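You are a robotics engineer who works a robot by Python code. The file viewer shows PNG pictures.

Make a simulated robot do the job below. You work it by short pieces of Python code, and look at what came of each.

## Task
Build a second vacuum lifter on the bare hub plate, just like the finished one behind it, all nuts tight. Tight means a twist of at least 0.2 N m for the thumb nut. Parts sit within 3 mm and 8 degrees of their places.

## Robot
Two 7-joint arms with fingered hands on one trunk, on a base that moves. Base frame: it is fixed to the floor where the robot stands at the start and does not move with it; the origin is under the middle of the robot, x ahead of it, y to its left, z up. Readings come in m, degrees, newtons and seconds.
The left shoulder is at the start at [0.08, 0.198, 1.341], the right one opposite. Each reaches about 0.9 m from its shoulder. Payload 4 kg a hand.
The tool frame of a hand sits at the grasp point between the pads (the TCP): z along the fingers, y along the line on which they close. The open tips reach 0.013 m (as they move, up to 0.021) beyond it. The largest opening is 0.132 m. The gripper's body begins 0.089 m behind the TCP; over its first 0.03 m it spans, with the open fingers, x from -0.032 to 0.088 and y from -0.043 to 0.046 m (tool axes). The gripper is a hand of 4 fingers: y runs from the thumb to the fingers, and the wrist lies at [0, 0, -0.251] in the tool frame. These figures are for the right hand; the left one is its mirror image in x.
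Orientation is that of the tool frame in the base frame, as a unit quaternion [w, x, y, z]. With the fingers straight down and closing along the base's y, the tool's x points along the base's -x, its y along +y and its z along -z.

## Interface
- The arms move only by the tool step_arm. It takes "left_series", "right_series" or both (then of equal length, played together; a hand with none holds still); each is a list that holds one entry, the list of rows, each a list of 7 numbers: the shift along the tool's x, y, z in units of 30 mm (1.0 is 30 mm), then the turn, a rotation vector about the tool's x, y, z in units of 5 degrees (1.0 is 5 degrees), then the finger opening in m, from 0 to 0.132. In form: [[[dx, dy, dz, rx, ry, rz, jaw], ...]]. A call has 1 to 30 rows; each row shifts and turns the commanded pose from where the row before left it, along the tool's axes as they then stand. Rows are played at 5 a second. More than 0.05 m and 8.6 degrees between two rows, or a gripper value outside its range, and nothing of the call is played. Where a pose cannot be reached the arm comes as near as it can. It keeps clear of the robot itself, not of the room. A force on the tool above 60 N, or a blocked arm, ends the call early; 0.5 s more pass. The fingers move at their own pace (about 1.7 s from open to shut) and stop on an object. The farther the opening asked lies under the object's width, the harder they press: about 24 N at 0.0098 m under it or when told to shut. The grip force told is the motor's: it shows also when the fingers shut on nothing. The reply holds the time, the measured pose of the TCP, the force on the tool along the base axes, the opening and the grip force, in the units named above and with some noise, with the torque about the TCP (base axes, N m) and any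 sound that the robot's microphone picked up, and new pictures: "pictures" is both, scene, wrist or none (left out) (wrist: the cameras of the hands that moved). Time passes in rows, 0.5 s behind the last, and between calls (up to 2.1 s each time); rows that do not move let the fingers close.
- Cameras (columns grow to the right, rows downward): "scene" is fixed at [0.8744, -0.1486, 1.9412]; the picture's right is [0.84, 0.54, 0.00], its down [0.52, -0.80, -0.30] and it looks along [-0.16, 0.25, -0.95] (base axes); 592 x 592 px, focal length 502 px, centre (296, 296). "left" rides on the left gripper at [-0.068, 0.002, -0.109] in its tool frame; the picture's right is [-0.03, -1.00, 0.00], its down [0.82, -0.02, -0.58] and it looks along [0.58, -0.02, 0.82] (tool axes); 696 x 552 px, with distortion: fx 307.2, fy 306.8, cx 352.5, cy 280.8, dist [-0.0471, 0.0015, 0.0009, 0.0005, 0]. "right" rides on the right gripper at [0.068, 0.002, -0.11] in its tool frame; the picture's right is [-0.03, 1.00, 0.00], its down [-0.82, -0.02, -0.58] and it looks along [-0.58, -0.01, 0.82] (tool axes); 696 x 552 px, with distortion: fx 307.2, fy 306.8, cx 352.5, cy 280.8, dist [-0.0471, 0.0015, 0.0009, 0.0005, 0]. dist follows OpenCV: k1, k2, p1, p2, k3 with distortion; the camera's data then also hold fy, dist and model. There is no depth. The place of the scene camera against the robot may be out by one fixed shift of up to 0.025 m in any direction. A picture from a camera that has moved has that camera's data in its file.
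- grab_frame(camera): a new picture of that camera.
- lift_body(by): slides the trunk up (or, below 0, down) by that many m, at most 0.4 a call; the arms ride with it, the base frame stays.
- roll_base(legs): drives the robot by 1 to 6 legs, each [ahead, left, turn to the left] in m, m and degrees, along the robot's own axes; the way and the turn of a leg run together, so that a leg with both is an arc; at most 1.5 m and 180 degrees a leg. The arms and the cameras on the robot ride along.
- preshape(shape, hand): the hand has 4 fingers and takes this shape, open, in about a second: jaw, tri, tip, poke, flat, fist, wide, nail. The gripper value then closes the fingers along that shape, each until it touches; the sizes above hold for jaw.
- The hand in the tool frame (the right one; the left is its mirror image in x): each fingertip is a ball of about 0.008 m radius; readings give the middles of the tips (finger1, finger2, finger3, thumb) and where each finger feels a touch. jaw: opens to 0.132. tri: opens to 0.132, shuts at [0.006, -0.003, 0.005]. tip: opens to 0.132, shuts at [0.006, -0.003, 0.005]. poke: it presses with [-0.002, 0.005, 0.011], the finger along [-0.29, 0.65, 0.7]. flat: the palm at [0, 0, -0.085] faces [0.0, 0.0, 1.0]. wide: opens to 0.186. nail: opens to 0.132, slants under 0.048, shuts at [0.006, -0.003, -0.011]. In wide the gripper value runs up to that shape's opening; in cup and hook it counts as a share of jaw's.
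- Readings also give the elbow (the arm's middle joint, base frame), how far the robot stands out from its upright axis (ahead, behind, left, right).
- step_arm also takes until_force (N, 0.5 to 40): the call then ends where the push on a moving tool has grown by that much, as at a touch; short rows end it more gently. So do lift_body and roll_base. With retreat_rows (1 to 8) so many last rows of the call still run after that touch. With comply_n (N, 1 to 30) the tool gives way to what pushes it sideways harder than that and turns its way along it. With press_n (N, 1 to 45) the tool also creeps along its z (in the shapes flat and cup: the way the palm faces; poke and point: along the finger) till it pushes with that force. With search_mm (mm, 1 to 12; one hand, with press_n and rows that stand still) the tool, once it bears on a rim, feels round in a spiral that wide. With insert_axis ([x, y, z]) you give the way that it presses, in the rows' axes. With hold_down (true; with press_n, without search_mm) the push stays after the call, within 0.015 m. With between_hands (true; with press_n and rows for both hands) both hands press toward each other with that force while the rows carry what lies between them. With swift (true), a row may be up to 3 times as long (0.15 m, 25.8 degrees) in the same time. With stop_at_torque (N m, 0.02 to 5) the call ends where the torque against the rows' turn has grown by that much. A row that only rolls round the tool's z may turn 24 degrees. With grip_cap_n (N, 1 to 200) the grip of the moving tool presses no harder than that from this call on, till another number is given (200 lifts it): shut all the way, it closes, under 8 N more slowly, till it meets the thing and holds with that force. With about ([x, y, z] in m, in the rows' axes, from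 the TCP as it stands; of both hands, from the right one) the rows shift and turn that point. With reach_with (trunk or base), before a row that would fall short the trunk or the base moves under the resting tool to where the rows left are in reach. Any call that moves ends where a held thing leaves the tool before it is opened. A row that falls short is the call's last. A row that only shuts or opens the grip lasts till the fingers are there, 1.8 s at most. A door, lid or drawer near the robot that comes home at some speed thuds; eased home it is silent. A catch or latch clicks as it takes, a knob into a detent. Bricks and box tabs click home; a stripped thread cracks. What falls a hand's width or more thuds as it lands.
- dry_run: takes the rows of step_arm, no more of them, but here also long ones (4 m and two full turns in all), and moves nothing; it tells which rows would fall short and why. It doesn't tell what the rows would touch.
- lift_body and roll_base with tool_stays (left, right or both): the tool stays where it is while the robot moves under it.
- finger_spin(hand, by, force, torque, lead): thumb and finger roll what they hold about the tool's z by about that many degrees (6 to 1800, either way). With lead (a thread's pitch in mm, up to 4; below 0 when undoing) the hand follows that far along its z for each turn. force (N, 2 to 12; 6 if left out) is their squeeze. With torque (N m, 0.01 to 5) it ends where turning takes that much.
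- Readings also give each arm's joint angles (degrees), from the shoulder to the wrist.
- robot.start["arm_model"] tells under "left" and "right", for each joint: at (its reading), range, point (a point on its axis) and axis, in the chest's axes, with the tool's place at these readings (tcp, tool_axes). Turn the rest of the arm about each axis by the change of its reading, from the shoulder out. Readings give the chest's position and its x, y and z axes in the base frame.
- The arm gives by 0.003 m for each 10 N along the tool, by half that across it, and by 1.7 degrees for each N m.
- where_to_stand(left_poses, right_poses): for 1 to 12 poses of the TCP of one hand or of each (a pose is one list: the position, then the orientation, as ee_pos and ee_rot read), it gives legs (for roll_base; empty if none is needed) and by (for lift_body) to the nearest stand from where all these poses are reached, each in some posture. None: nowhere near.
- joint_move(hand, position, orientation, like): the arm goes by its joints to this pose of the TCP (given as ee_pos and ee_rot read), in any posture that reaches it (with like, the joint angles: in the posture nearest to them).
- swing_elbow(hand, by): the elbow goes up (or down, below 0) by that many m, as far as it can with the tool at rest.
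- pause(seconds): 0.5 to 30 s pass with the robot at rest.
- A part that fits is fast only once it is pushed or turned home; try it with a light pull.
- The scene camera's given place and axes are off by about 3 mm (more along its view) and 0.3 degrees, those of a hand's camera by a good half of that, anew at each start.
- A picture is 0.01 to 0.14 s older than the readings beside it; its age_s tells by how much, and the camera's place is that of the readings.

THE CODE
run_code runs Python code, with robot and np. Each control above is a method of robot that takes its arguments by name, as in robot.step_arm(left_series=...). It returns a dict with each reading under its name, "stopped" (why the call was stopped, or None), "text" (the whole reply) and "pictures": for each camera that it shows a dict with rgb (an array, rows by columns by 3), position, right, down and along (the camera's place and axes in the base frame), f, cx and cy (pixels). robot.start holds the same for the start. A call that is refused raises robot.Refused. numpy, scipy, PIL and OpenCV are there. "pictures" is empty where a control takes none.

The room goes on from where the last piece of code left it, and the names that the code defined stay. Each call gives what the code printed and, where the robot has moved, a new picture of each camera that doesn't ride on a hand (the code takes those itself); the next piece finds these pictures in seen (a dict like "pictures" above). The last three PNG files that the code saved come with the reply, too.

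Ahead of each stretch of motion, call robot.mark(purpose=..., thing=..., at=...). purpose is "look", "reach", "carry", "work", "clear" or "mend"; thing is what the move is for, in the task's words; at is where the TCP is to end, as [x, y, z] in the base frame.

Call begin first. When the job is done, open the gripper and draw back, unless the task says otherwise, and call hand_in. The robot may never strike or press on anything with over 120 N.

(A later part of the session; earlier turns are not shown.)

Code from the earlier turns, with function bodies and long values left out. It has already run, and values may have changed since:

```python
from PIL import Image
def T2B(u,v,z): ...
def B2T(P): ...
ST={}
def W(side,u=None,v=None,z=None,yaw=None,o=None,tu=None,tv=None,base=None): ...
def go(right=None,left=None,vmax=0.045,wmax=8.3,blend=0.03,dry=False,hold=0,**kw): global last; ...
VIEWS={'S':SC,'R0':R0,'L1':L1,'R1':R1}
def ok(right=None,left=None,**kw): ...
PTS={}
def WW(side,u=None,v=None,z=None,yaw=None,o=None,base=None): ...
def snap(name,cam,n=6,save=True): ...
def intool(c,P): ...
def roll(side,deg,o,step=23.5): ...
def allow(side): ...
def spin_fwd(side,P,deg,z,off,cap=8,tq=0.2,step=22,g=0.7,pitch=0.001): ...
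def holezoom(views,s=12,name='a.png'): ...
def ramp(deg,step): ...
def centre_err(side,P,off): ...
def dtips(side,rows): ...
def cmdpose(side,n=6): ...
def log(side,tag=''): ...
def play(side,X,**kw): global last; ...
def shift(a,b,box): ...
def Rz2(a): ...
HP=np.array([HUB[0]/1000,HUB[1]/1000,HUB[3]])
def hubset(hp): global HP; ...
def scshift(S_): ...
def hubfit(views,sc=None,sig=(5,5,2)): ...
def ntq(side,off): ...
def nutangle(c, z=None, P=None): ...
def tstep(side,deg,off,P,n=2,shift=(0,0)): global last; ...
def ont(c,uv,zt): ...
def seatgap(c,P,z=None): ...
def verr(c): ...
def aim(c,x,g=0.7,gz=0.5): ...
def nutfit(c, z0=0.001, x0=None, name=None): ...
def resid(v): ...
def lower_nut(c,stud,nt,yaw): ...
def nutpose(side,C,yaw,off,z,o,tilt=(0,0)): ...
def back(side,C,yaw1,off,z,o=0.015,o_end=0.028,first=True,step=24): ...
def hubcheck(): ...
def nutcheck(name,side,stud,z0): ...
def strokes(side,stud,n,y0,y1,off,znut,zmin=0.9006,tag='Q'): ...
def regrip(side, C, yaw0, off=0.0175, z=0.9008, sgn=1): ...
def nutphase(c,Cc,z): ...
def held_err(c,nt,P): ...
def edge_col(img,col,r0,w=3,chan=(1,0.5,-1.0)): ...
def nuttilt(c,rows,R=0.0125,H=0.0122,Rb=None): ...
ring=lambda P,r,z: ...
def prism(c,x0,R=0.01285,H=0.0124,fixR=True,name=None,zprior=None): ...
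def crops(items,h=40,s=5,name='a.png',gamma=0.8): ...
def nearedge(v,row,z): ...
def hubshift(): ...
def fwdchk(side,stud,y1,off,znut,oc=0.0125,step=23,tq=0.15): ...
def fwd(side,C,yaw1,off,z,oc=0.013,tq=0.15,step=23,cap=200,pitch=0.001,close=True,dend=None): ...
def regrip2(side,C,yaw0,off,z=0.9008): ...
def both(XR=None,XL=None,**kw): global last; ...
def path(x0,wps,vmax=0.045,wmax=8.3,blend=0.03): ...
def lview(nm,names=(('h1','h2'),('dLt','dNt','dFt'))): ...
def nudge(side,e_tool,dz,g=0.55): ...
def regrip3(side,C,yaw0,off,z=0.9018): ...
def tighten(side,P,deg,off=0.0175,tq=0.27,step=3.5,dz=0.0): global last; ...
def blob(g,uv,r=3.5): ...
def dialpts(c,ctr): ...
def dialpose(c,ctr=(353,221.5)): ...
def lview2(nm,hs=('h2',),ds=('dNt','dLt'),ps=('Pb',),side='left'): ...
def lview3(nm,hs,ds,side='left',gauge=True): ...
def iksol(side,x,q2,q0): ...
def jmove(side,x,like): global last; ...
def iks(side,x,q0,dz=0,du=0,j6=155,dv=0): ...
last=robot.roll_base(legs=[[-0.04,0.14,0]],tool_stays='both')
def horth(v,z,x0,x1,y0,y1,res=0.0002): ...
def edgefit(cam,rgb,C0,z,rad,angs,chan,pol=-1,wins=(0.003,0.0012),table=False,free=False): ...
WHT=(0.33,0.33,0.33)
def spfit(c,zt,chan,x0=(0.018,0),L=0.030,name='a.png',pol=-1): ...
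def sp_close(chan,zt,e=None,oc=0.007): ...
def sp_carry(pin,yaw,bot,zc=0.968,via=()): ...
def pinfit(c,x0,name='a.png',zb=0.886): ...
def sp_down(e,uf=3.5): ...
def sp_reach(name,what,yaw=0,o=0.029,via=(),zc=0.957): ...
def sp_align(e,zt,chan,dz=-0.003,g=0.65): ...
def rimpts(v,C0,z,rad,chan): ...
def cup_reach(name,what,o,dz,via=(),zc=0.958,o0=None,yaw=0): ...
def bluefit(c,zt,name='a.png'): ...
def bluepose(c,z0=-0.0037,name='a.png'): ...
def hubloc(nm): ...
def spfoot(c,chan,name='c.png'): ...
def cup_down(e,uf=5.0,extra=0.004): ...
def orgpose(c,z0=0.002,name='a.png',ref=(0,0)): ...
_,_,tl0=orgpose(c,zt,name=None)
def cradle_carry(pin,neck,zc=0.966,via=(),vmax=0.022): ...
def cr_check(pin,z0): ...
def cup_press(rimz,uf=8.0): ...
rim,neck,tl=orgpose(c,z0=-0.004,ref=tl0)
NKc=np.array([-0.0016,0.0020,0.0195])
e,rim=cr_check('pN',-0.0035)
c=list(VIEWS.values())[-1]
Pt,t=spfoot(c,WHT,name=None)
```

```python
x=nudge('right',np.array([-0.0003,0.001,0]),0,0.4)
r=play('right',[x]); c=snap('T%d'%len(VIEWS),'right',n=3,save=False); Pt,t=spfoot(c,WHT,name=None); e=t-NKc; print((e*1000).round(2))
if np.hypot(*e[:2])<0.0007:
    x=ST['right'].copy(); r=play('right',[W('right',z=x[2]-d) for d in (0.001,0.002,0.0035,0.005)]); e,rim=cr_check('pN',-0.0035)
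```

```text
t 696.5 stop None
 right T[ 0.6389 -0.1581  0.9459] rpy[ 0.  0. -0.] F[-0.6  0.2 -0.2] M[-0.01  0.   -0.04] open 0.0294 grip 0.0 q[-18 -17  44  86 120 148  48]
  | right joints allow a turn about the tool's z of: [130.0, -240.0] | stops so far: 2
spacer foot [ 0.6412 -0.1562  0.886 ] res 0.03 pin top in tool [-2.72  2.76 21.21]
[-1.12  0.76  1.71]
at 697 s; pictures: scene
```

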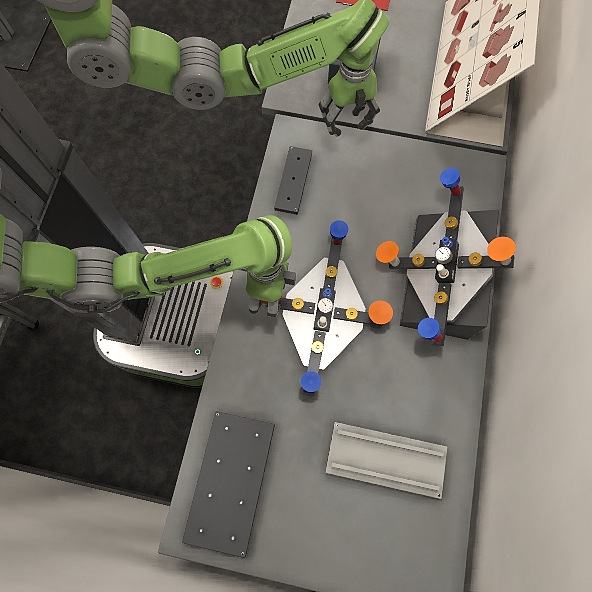

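```python
x=nudge('right',np.array([-0.0009,0.0008,0]),0,0.6)
r=play('right',[x]); c=snap('T%d'%len(VIEWS),'right',n=3,save=False); Pt,t=spfoot(c,WHT,name=None); e=t-NKc; print((e*1000).round(2))
if np.hypot(*e[:2])<0.0009:
    x=nudge('right',e,0,0.3); r=play('right',[W('right',z=x[2]-d,base=x) for d in (0.001,0.002,0.0035,0.005)]); e,rim=cr_check('pN',-0.0035)
```

```text
t 697.0 stop None
 right T[ 0.6402 -0.159   0.9458] rpy[ 0.  0. -0.] F[-0.6 -0.5  0.8] M[0.01 0.02 0.  ] open 0.0294 grip 0.0 q[-18 -17  44  86 120 148  48]
  | right joints allow a turn about the tool's z of: [130.0, -240.0] | stops so far: 2
spacer foot [ 0.6415 -0.1571  0.886 ] res 0.03 pin top in tool [-1.62  2.13 20.67]
[-0.02  0.13  1.17]
t 698.2 stop None
 right T[ 0.6386 -0.1589  0.9412] rpy[ 0.  0. -0.] F[ 0.6  0.2 -0.2] M[-0.04 -0.02  0.01] open 0.0294 grip 0.0 q[-18 -16  43  86 121 147  49]
  | right joints allow a turn about the tool's z of: [130.0, -240.0] | stops so far: 2
rim [-2.33  1.53 -2.85] tilt [-3.5  5.3] neck [-3.74  3.66 20.15] res 0.11
spacer foot [ 0.6414 -0.1567  0.886 ] res 0.03 pin top in tool [-2.51  3.04 16.37]
pin - neck [ 1.52 -0.71 -3.79] rim z 0.9437
at 698 s; pictures: scene, b.png, a.png
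```

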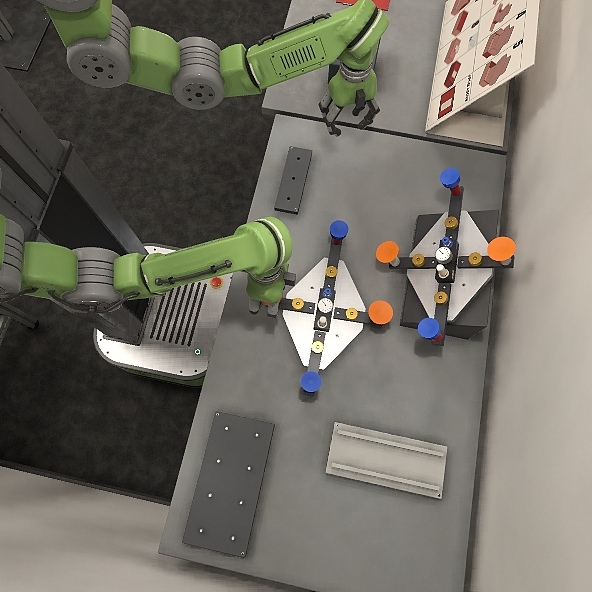

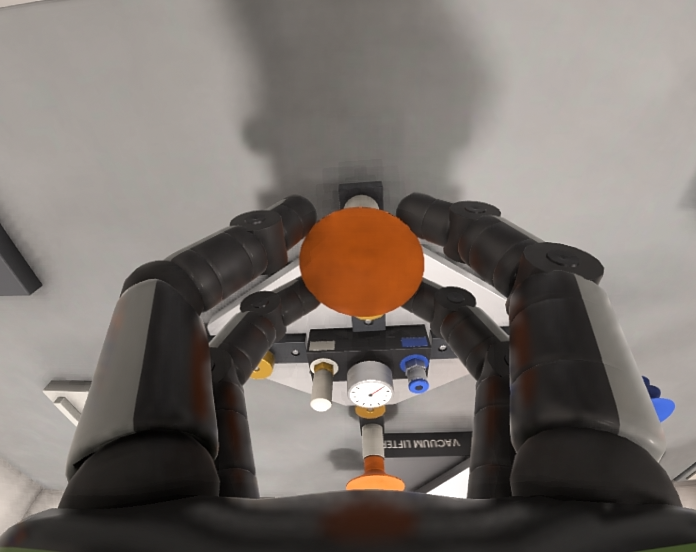

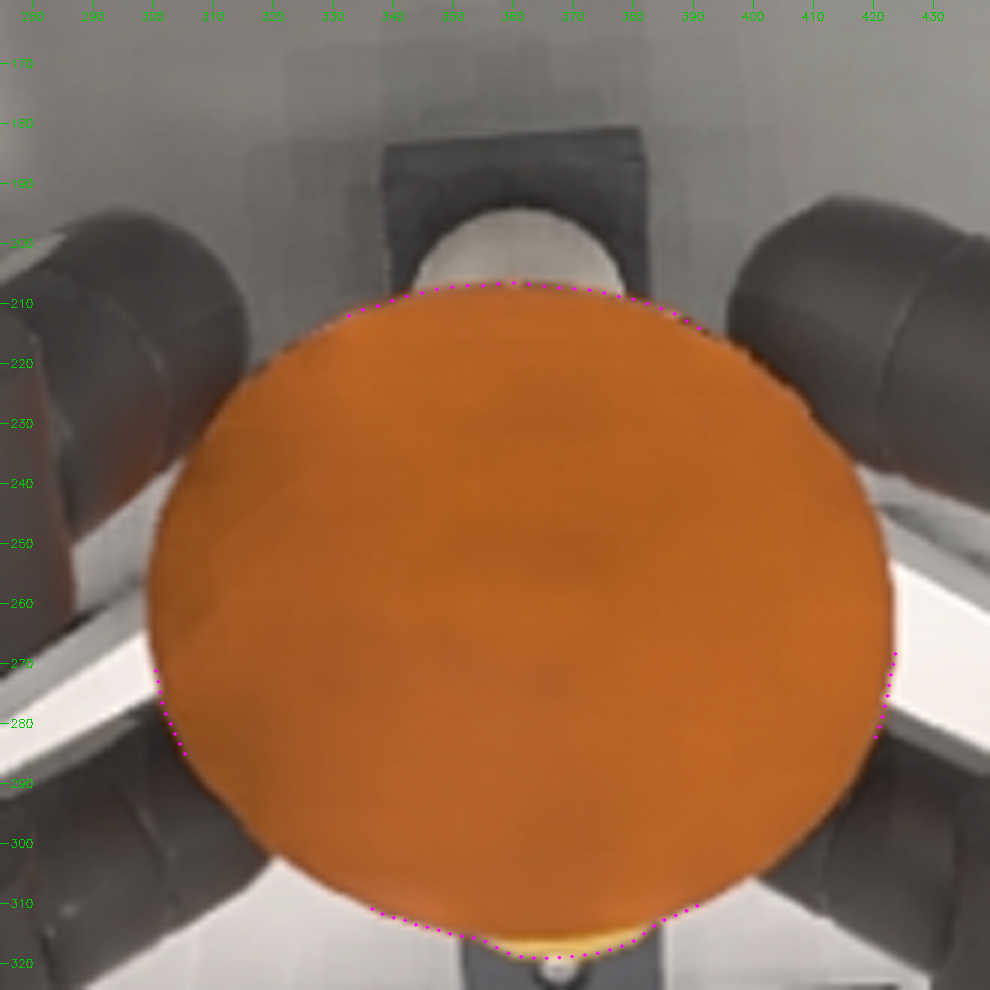

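```python
x=nudge('right',np.array([-0.0010,0.0016,0]),0,0.55)
r=play('right',[W('right',z=x[2]-d,base=x) for d in (0.002,0.004,0.006,0.008,0.0095)]); e,rim=cr_check('pN',-0.007)
```

```text
t 699.4 stop None
 right T[ 0.6398 -0.1581  0.9305] rpy[ 0.   0.1 -0. ] F[-0.4 -1.  -0.2] M[-0.04  0.01  0.01] open 0.0294 grip 0.1 q[-18 -16  40  86 122 144  51]
  | right joints allow a turn about the tool's z of: [130.0, -240.0] | stops so far: 2
rim [-4.24  2.27 -6.81] tilt [-2.6  1. ] neck [-5.28  2.69 16.19] res 0.08
spacer foot [ 0.6415 -0.1567  0.886 ] res 0.03 pin top in tool [-2.78  1.85  6.3 ]
pin - neck [ 2.83 -0.93 -9.89] rim z 0.9376
at 699 s; pictures: scene, b.png, a.png
```

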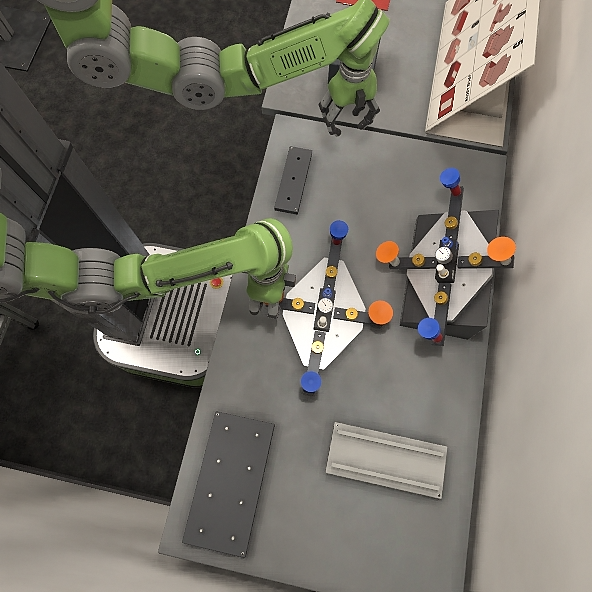

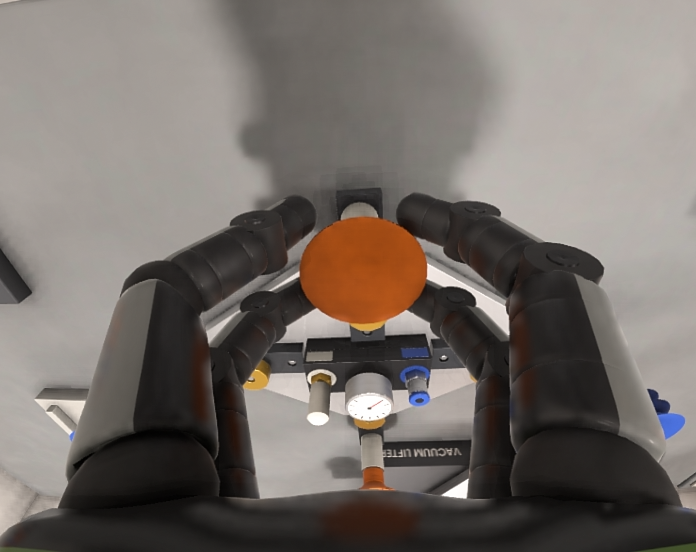

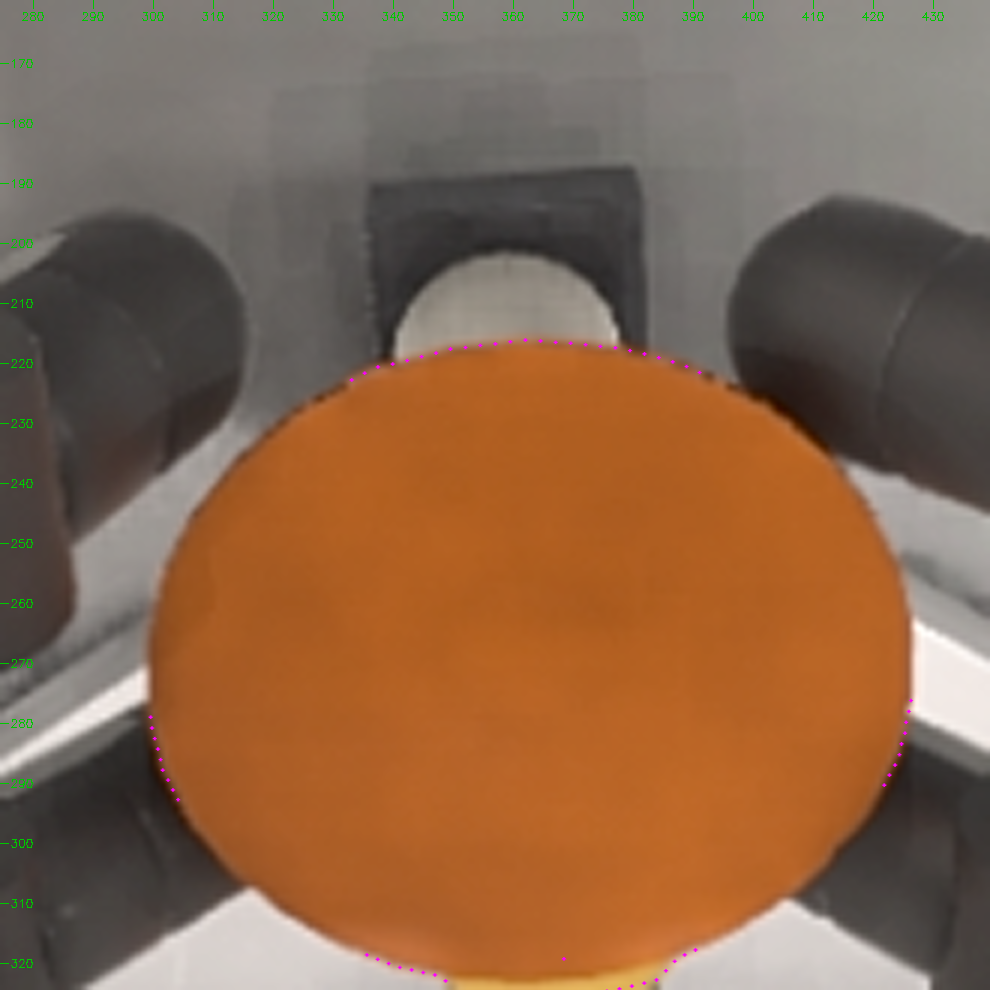

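```python
cup_press(0.939)
print(last['text'][:900])
```

```text
t 702.9 stop None
 right T[ 0.6418 -0.1573  0.9589] rpy[ 0.  0. -0.] F[-0.2 -0.6  0.2] M[ 0.03 -0.    0.01] open 0.0039 grip 0.1 q[-18 -17  47  84 117 151  45]
  | right joints allow a turn about the tool's z of: [130.0, -240.0] | stops so far: 2
[[0.018, 0.0095, 0.0051], [-0.018, 0.0088, 0.005], [-0.0179, -0.0097, 0.0046], [0.019, -0.0097, 0.005]]
t 704.8 stop stopped in row 7 (right hand): the force on the tool changed by as much as was asked; the commanded pose now lies on the row's line, as far along as the tool got
 right T[ 0.6416 -0.1557  0.9513] rpy[ 0.  0. -0.] F[0.9 0.2 1.8] M[0.   0.01 0.02] open 0.0047 grip 0.1 q[-18 -16  45  85 118 150  47]
  | right joints allow a turn about the tool's z of: [130.0, -240.0] | heard: snap | stops so far: 2 | stopped in row 7 (right hand): the force on the tool changed by as much as was asked; the commanded pose now lies on the row's line, as far along as the tool got
[None, None, [-0.018, -0.0089, 0.0139], [0.0161, -0.0121, 0.0137]]
tcp [ 0.6417 -0.1566  0.9513]
t: 704.8
left_ee_pos: [0.5806, 0.4942, 0.9884]
left_ee_rot: [0.001, 0.943, -0.334, -0.001]
left_ft_force: [-0.7, -0.3, -0.2]
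left_ft_torque: [0.02, 0.03, 0.03]
left_opening: 0.0378
left_grasp_force: 0.0
left_shape: tip
left_fingertips: [[-0.0178, 0.0276, 0.0071], [0.0175, 0.0276, 0.0057], [0.0186, -0.0275, 0.0047], [-0.018, -0.0276, 0.0061]]
left_joint angles: [16.3, -2.3, 51.6, 63.4, 119.7, 148.0, -47.0]
left_elbow: [0.3462, 0.3118, 1.1572]
right_ee_pos: [0.6546, 0.0857, 0.9513]
right_ee_rot: [0.0, -0.183, 0.983, 0.0]
right_ft_force: [0.8, 0.5, 1.8]
right_ft_torque: [0.0, 0.01, 0.02]
right_opening: 0.0047
right_grasp_force: 0.1
right_shape: tip
right_fingertips: [[0.018, 0.0095, 0.0051], [-0.0179, 0.0105, 0.0052], [-0.0179, -0.0097, 0.0046], [0.019, -0.0097, 0.005]]
right_touch: [-, -, [-0.018, -0.0089, 0.0139], [0.0161, -0.0121, 0.0137]]
right_joint angles: [-18.0, -16.4, 44.9, 84.9, 1
at 705 s; pictures: scene, b.png
```

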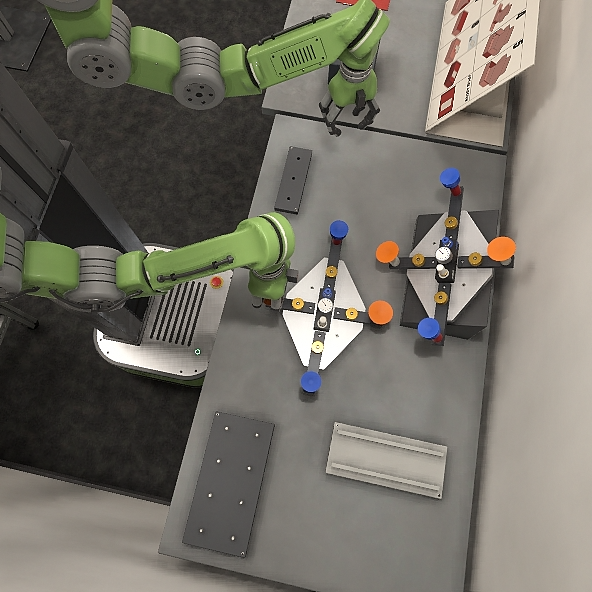

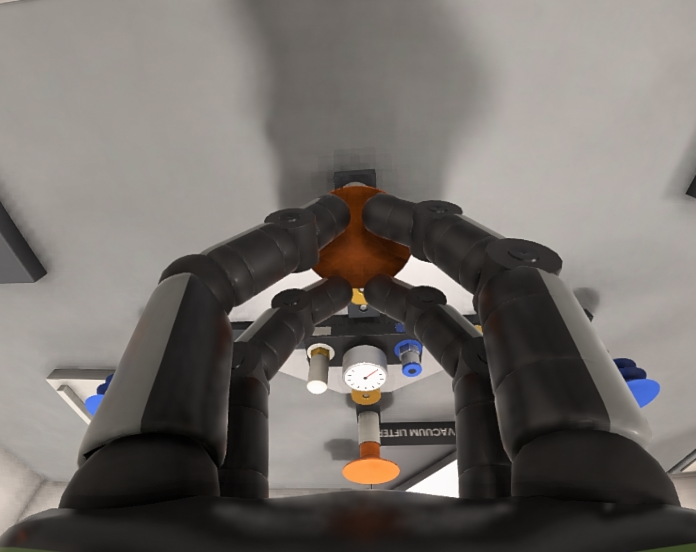

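```python
print(ST['right'])
wps=[W('right',z=0.995,o=0.02),W('right',u=0.66,v=-0.26,z=1.04,o=0.06),W('right',u=0.68,v=-0.44,z=1.05,o=0.08)]
print(ok(right=wps))
```

```text
[ 0.64170674 -0.15707616  0.95038127  0.00436946 -0.00668179  0.00257829  0.004     ]
10 ['every row is in reach']
True
at 705 s; pictures: scene
```

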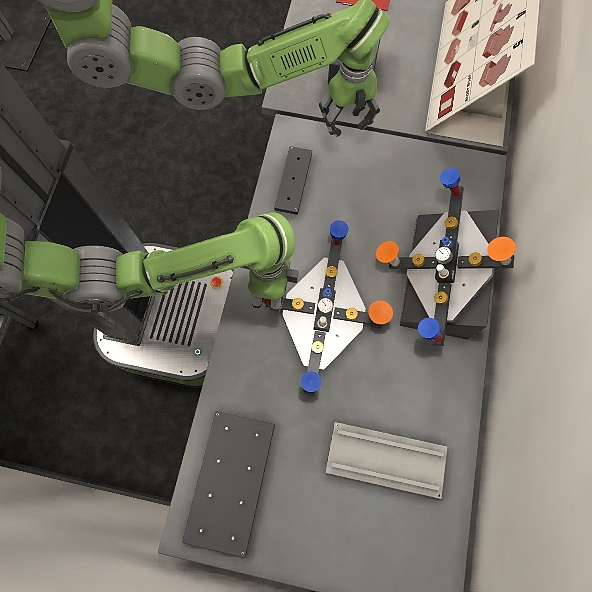

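```python
robot.mark(purpose='clear',thing='finished vacuum lifter',at=T2B(0.68,-0.44,1.05).tolist())
r=go(right=wps)
c=snap('T%d'%len(VIEWS),'right',n=4,save=False); Image.fromarray(c['rgb']).save('b.png')
s=snap('final','scene',n=8,save=False)
im=Image.fromarray(s['rgb']).crop((240,150,540,410)).resize((1200,1040),Image.LANCZOS); im.save('a.png')
print(hubshift())
```

```text
t 707.3 stop None
 right T[ 0.6789 -0.4414  1.0537] rpy[ 0.1 -0.  -0. ] F[-0.1  0.8  0.1] M[-0.01  0.    0.01] open 0.0780 grip 0.0 q[ 25 -14  77  54 111 158  -3]
  | right joints allow a turn about the tool's z of: [180.0, -180.0] | stops so far: 2
  err mm right [-1.1 -1.4  3.7] rows 10
   pins shift px [1.54, 7.07, 9.0, 13.18]
1.54
at 707 s; pictures: scene, b.png, a.png
```

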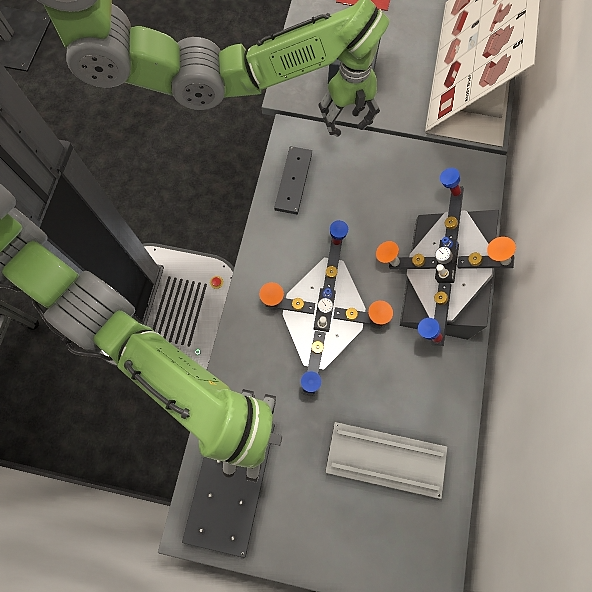

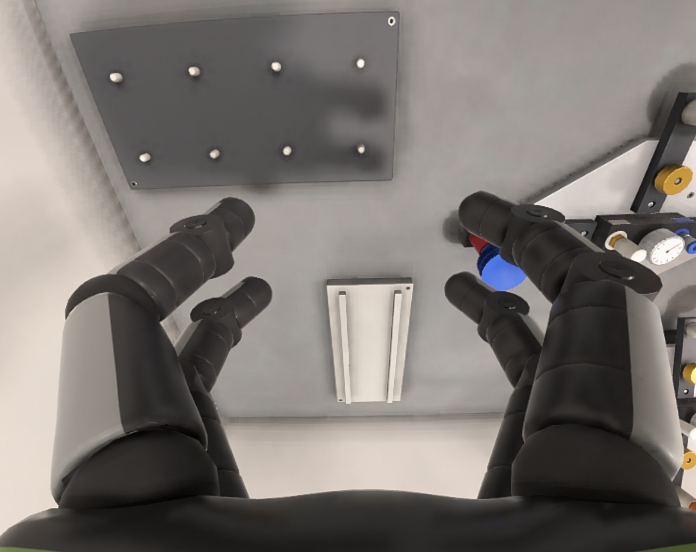

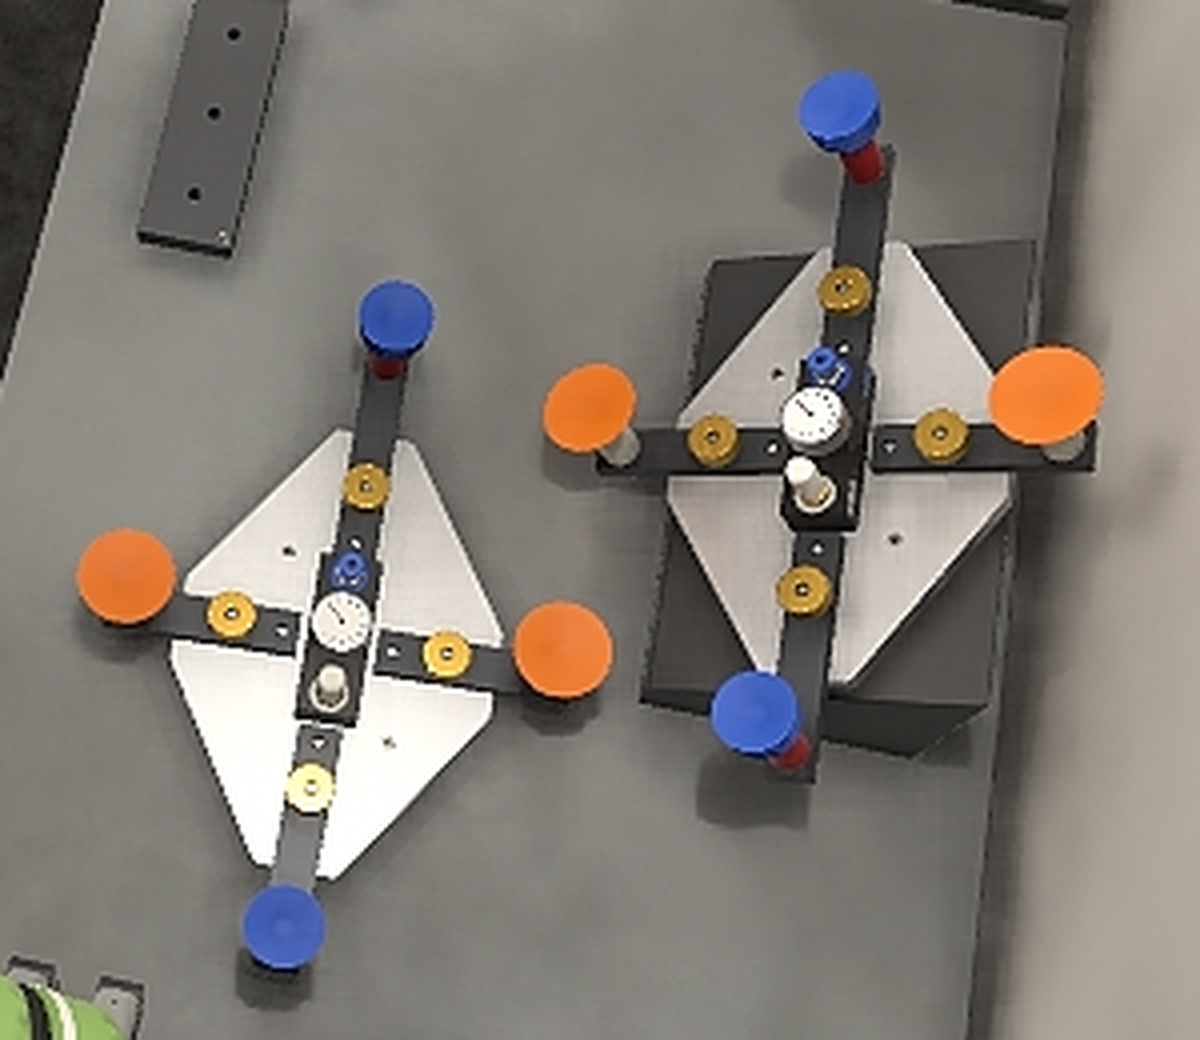

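```python
import cv2
rgb=s['rgb'].astype(float)
pos=np.array(s['position']);R_=np.array(s['right']);D_=np.array(s['down']);A_=np.array(s['along'])
def bp(px,py,z):
    d=A_+R_*(px-s['cx'])/s['f']+D_*(py-s['cy'])/s['f']
    P=pos+d*(z-pos[2])/d[2]; return B2T(P)
r_,g_,b_=rgb[...,0],rgb[...,1],rgb[...,2]
masks={'orange':((r_>170)&(g_<140)&(b_<90)&(r_-g_>70),0.938),'blue':((b_-r_>60)&(b_>120),0.948),'nut':((r_>150)&(g_>120)&(r_-b_>70)&(r_-g_<70),0.885)}
out={}
for k,(m,z) in masks.items():
    n,lab,st,ce=cv2.connectedComponentsWithStats(m.astype(np.uint8))
    for i in range(1,n):
        if st[i,4]>35 and 250<ce[i,0]<396 and 210<ce[i,1]<400 and not (ce[i,0]>370 and ce[i,1]<270):
            P=bp(ce[i,0],ce[i,1],z); out.setdefault(k,[]).append(P[:2]); print(k,ce[i].round(1),st[i,2:5],P.round(4))
for k,v in out.items():
    v=np.array(v); print(k,'mean',v.mean(0).round(4))
print(HP)
print(last['text'][:600])
```

```text
orange [271.1 293.4] [ 23  22 402] [ 0.6452 -0.1509  0.938 ]
orange [380.1 311.7] [ 23  22 392] [ 0.8753 -0.1432  0.938 ]
blue [338.6 228.6] [ 18  17 244] [0.757  0.0198 0.948 ]
blue [310.5 381.2] [ 20  21 327] [ 0.7624 -0.315   0.948 ]
nut [331.  271.1] [11 11 85] [ 0.7588 -0.0561  0.885 ]
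nut [297.4 303. ] [12 11 95] [ 0.7005 -0.1445  0.885 ]
nut [351.3 313. ] [12 11 98] [ 0.8203 -0.1426  0.885 ]
orange mean [ 0.7603 -0.147 ]
blue mean [ 0.7597 -0.1476]
nut mean [ 0.7599 -0.1144]
[ 0.75406099 -0.15208017  0.96734658]
t: 707.3
left_ee_pos: [0.5805, 0.4941, 0.9881]
left_ee_rot: [0.001, 0.943, -0.334, -0.002]
left_ft_force: [0.1, -0.1, 1.4]
left_ft_torque: [-0.01, 0.04, 0.01]
left_opening: 0.0378
left_grasp_force: 0.0
left_shape: tip
left_fingertips: [[-0.0178, 0.0276, 0.0071], [0.0175, 0.0276, 0.0057], [0.0186, -0.0275, 0.0047], [-0.018, -0.0276, 0.0061]]
left_joint angles: [16.3, -2.3, 51.2, 63.6, 120.0, 147.7, -46.7]
left_elbow: [0.3461, 0.3118, 1.1604]
right_ee_pos: [0.7923, -0.1674, 1.0537]
right_ee_rot: [0.0, -0.183, 0.983, 0.001]
right_ft_force: [-0.4, 0.7, 0.1]
right_ft_torque: [-0.01, 0.0, 0.01]
righ
at 707 s; pictures: none, as the robot has not moved
```

Request:
hand_in()

```text
Handed in.
```

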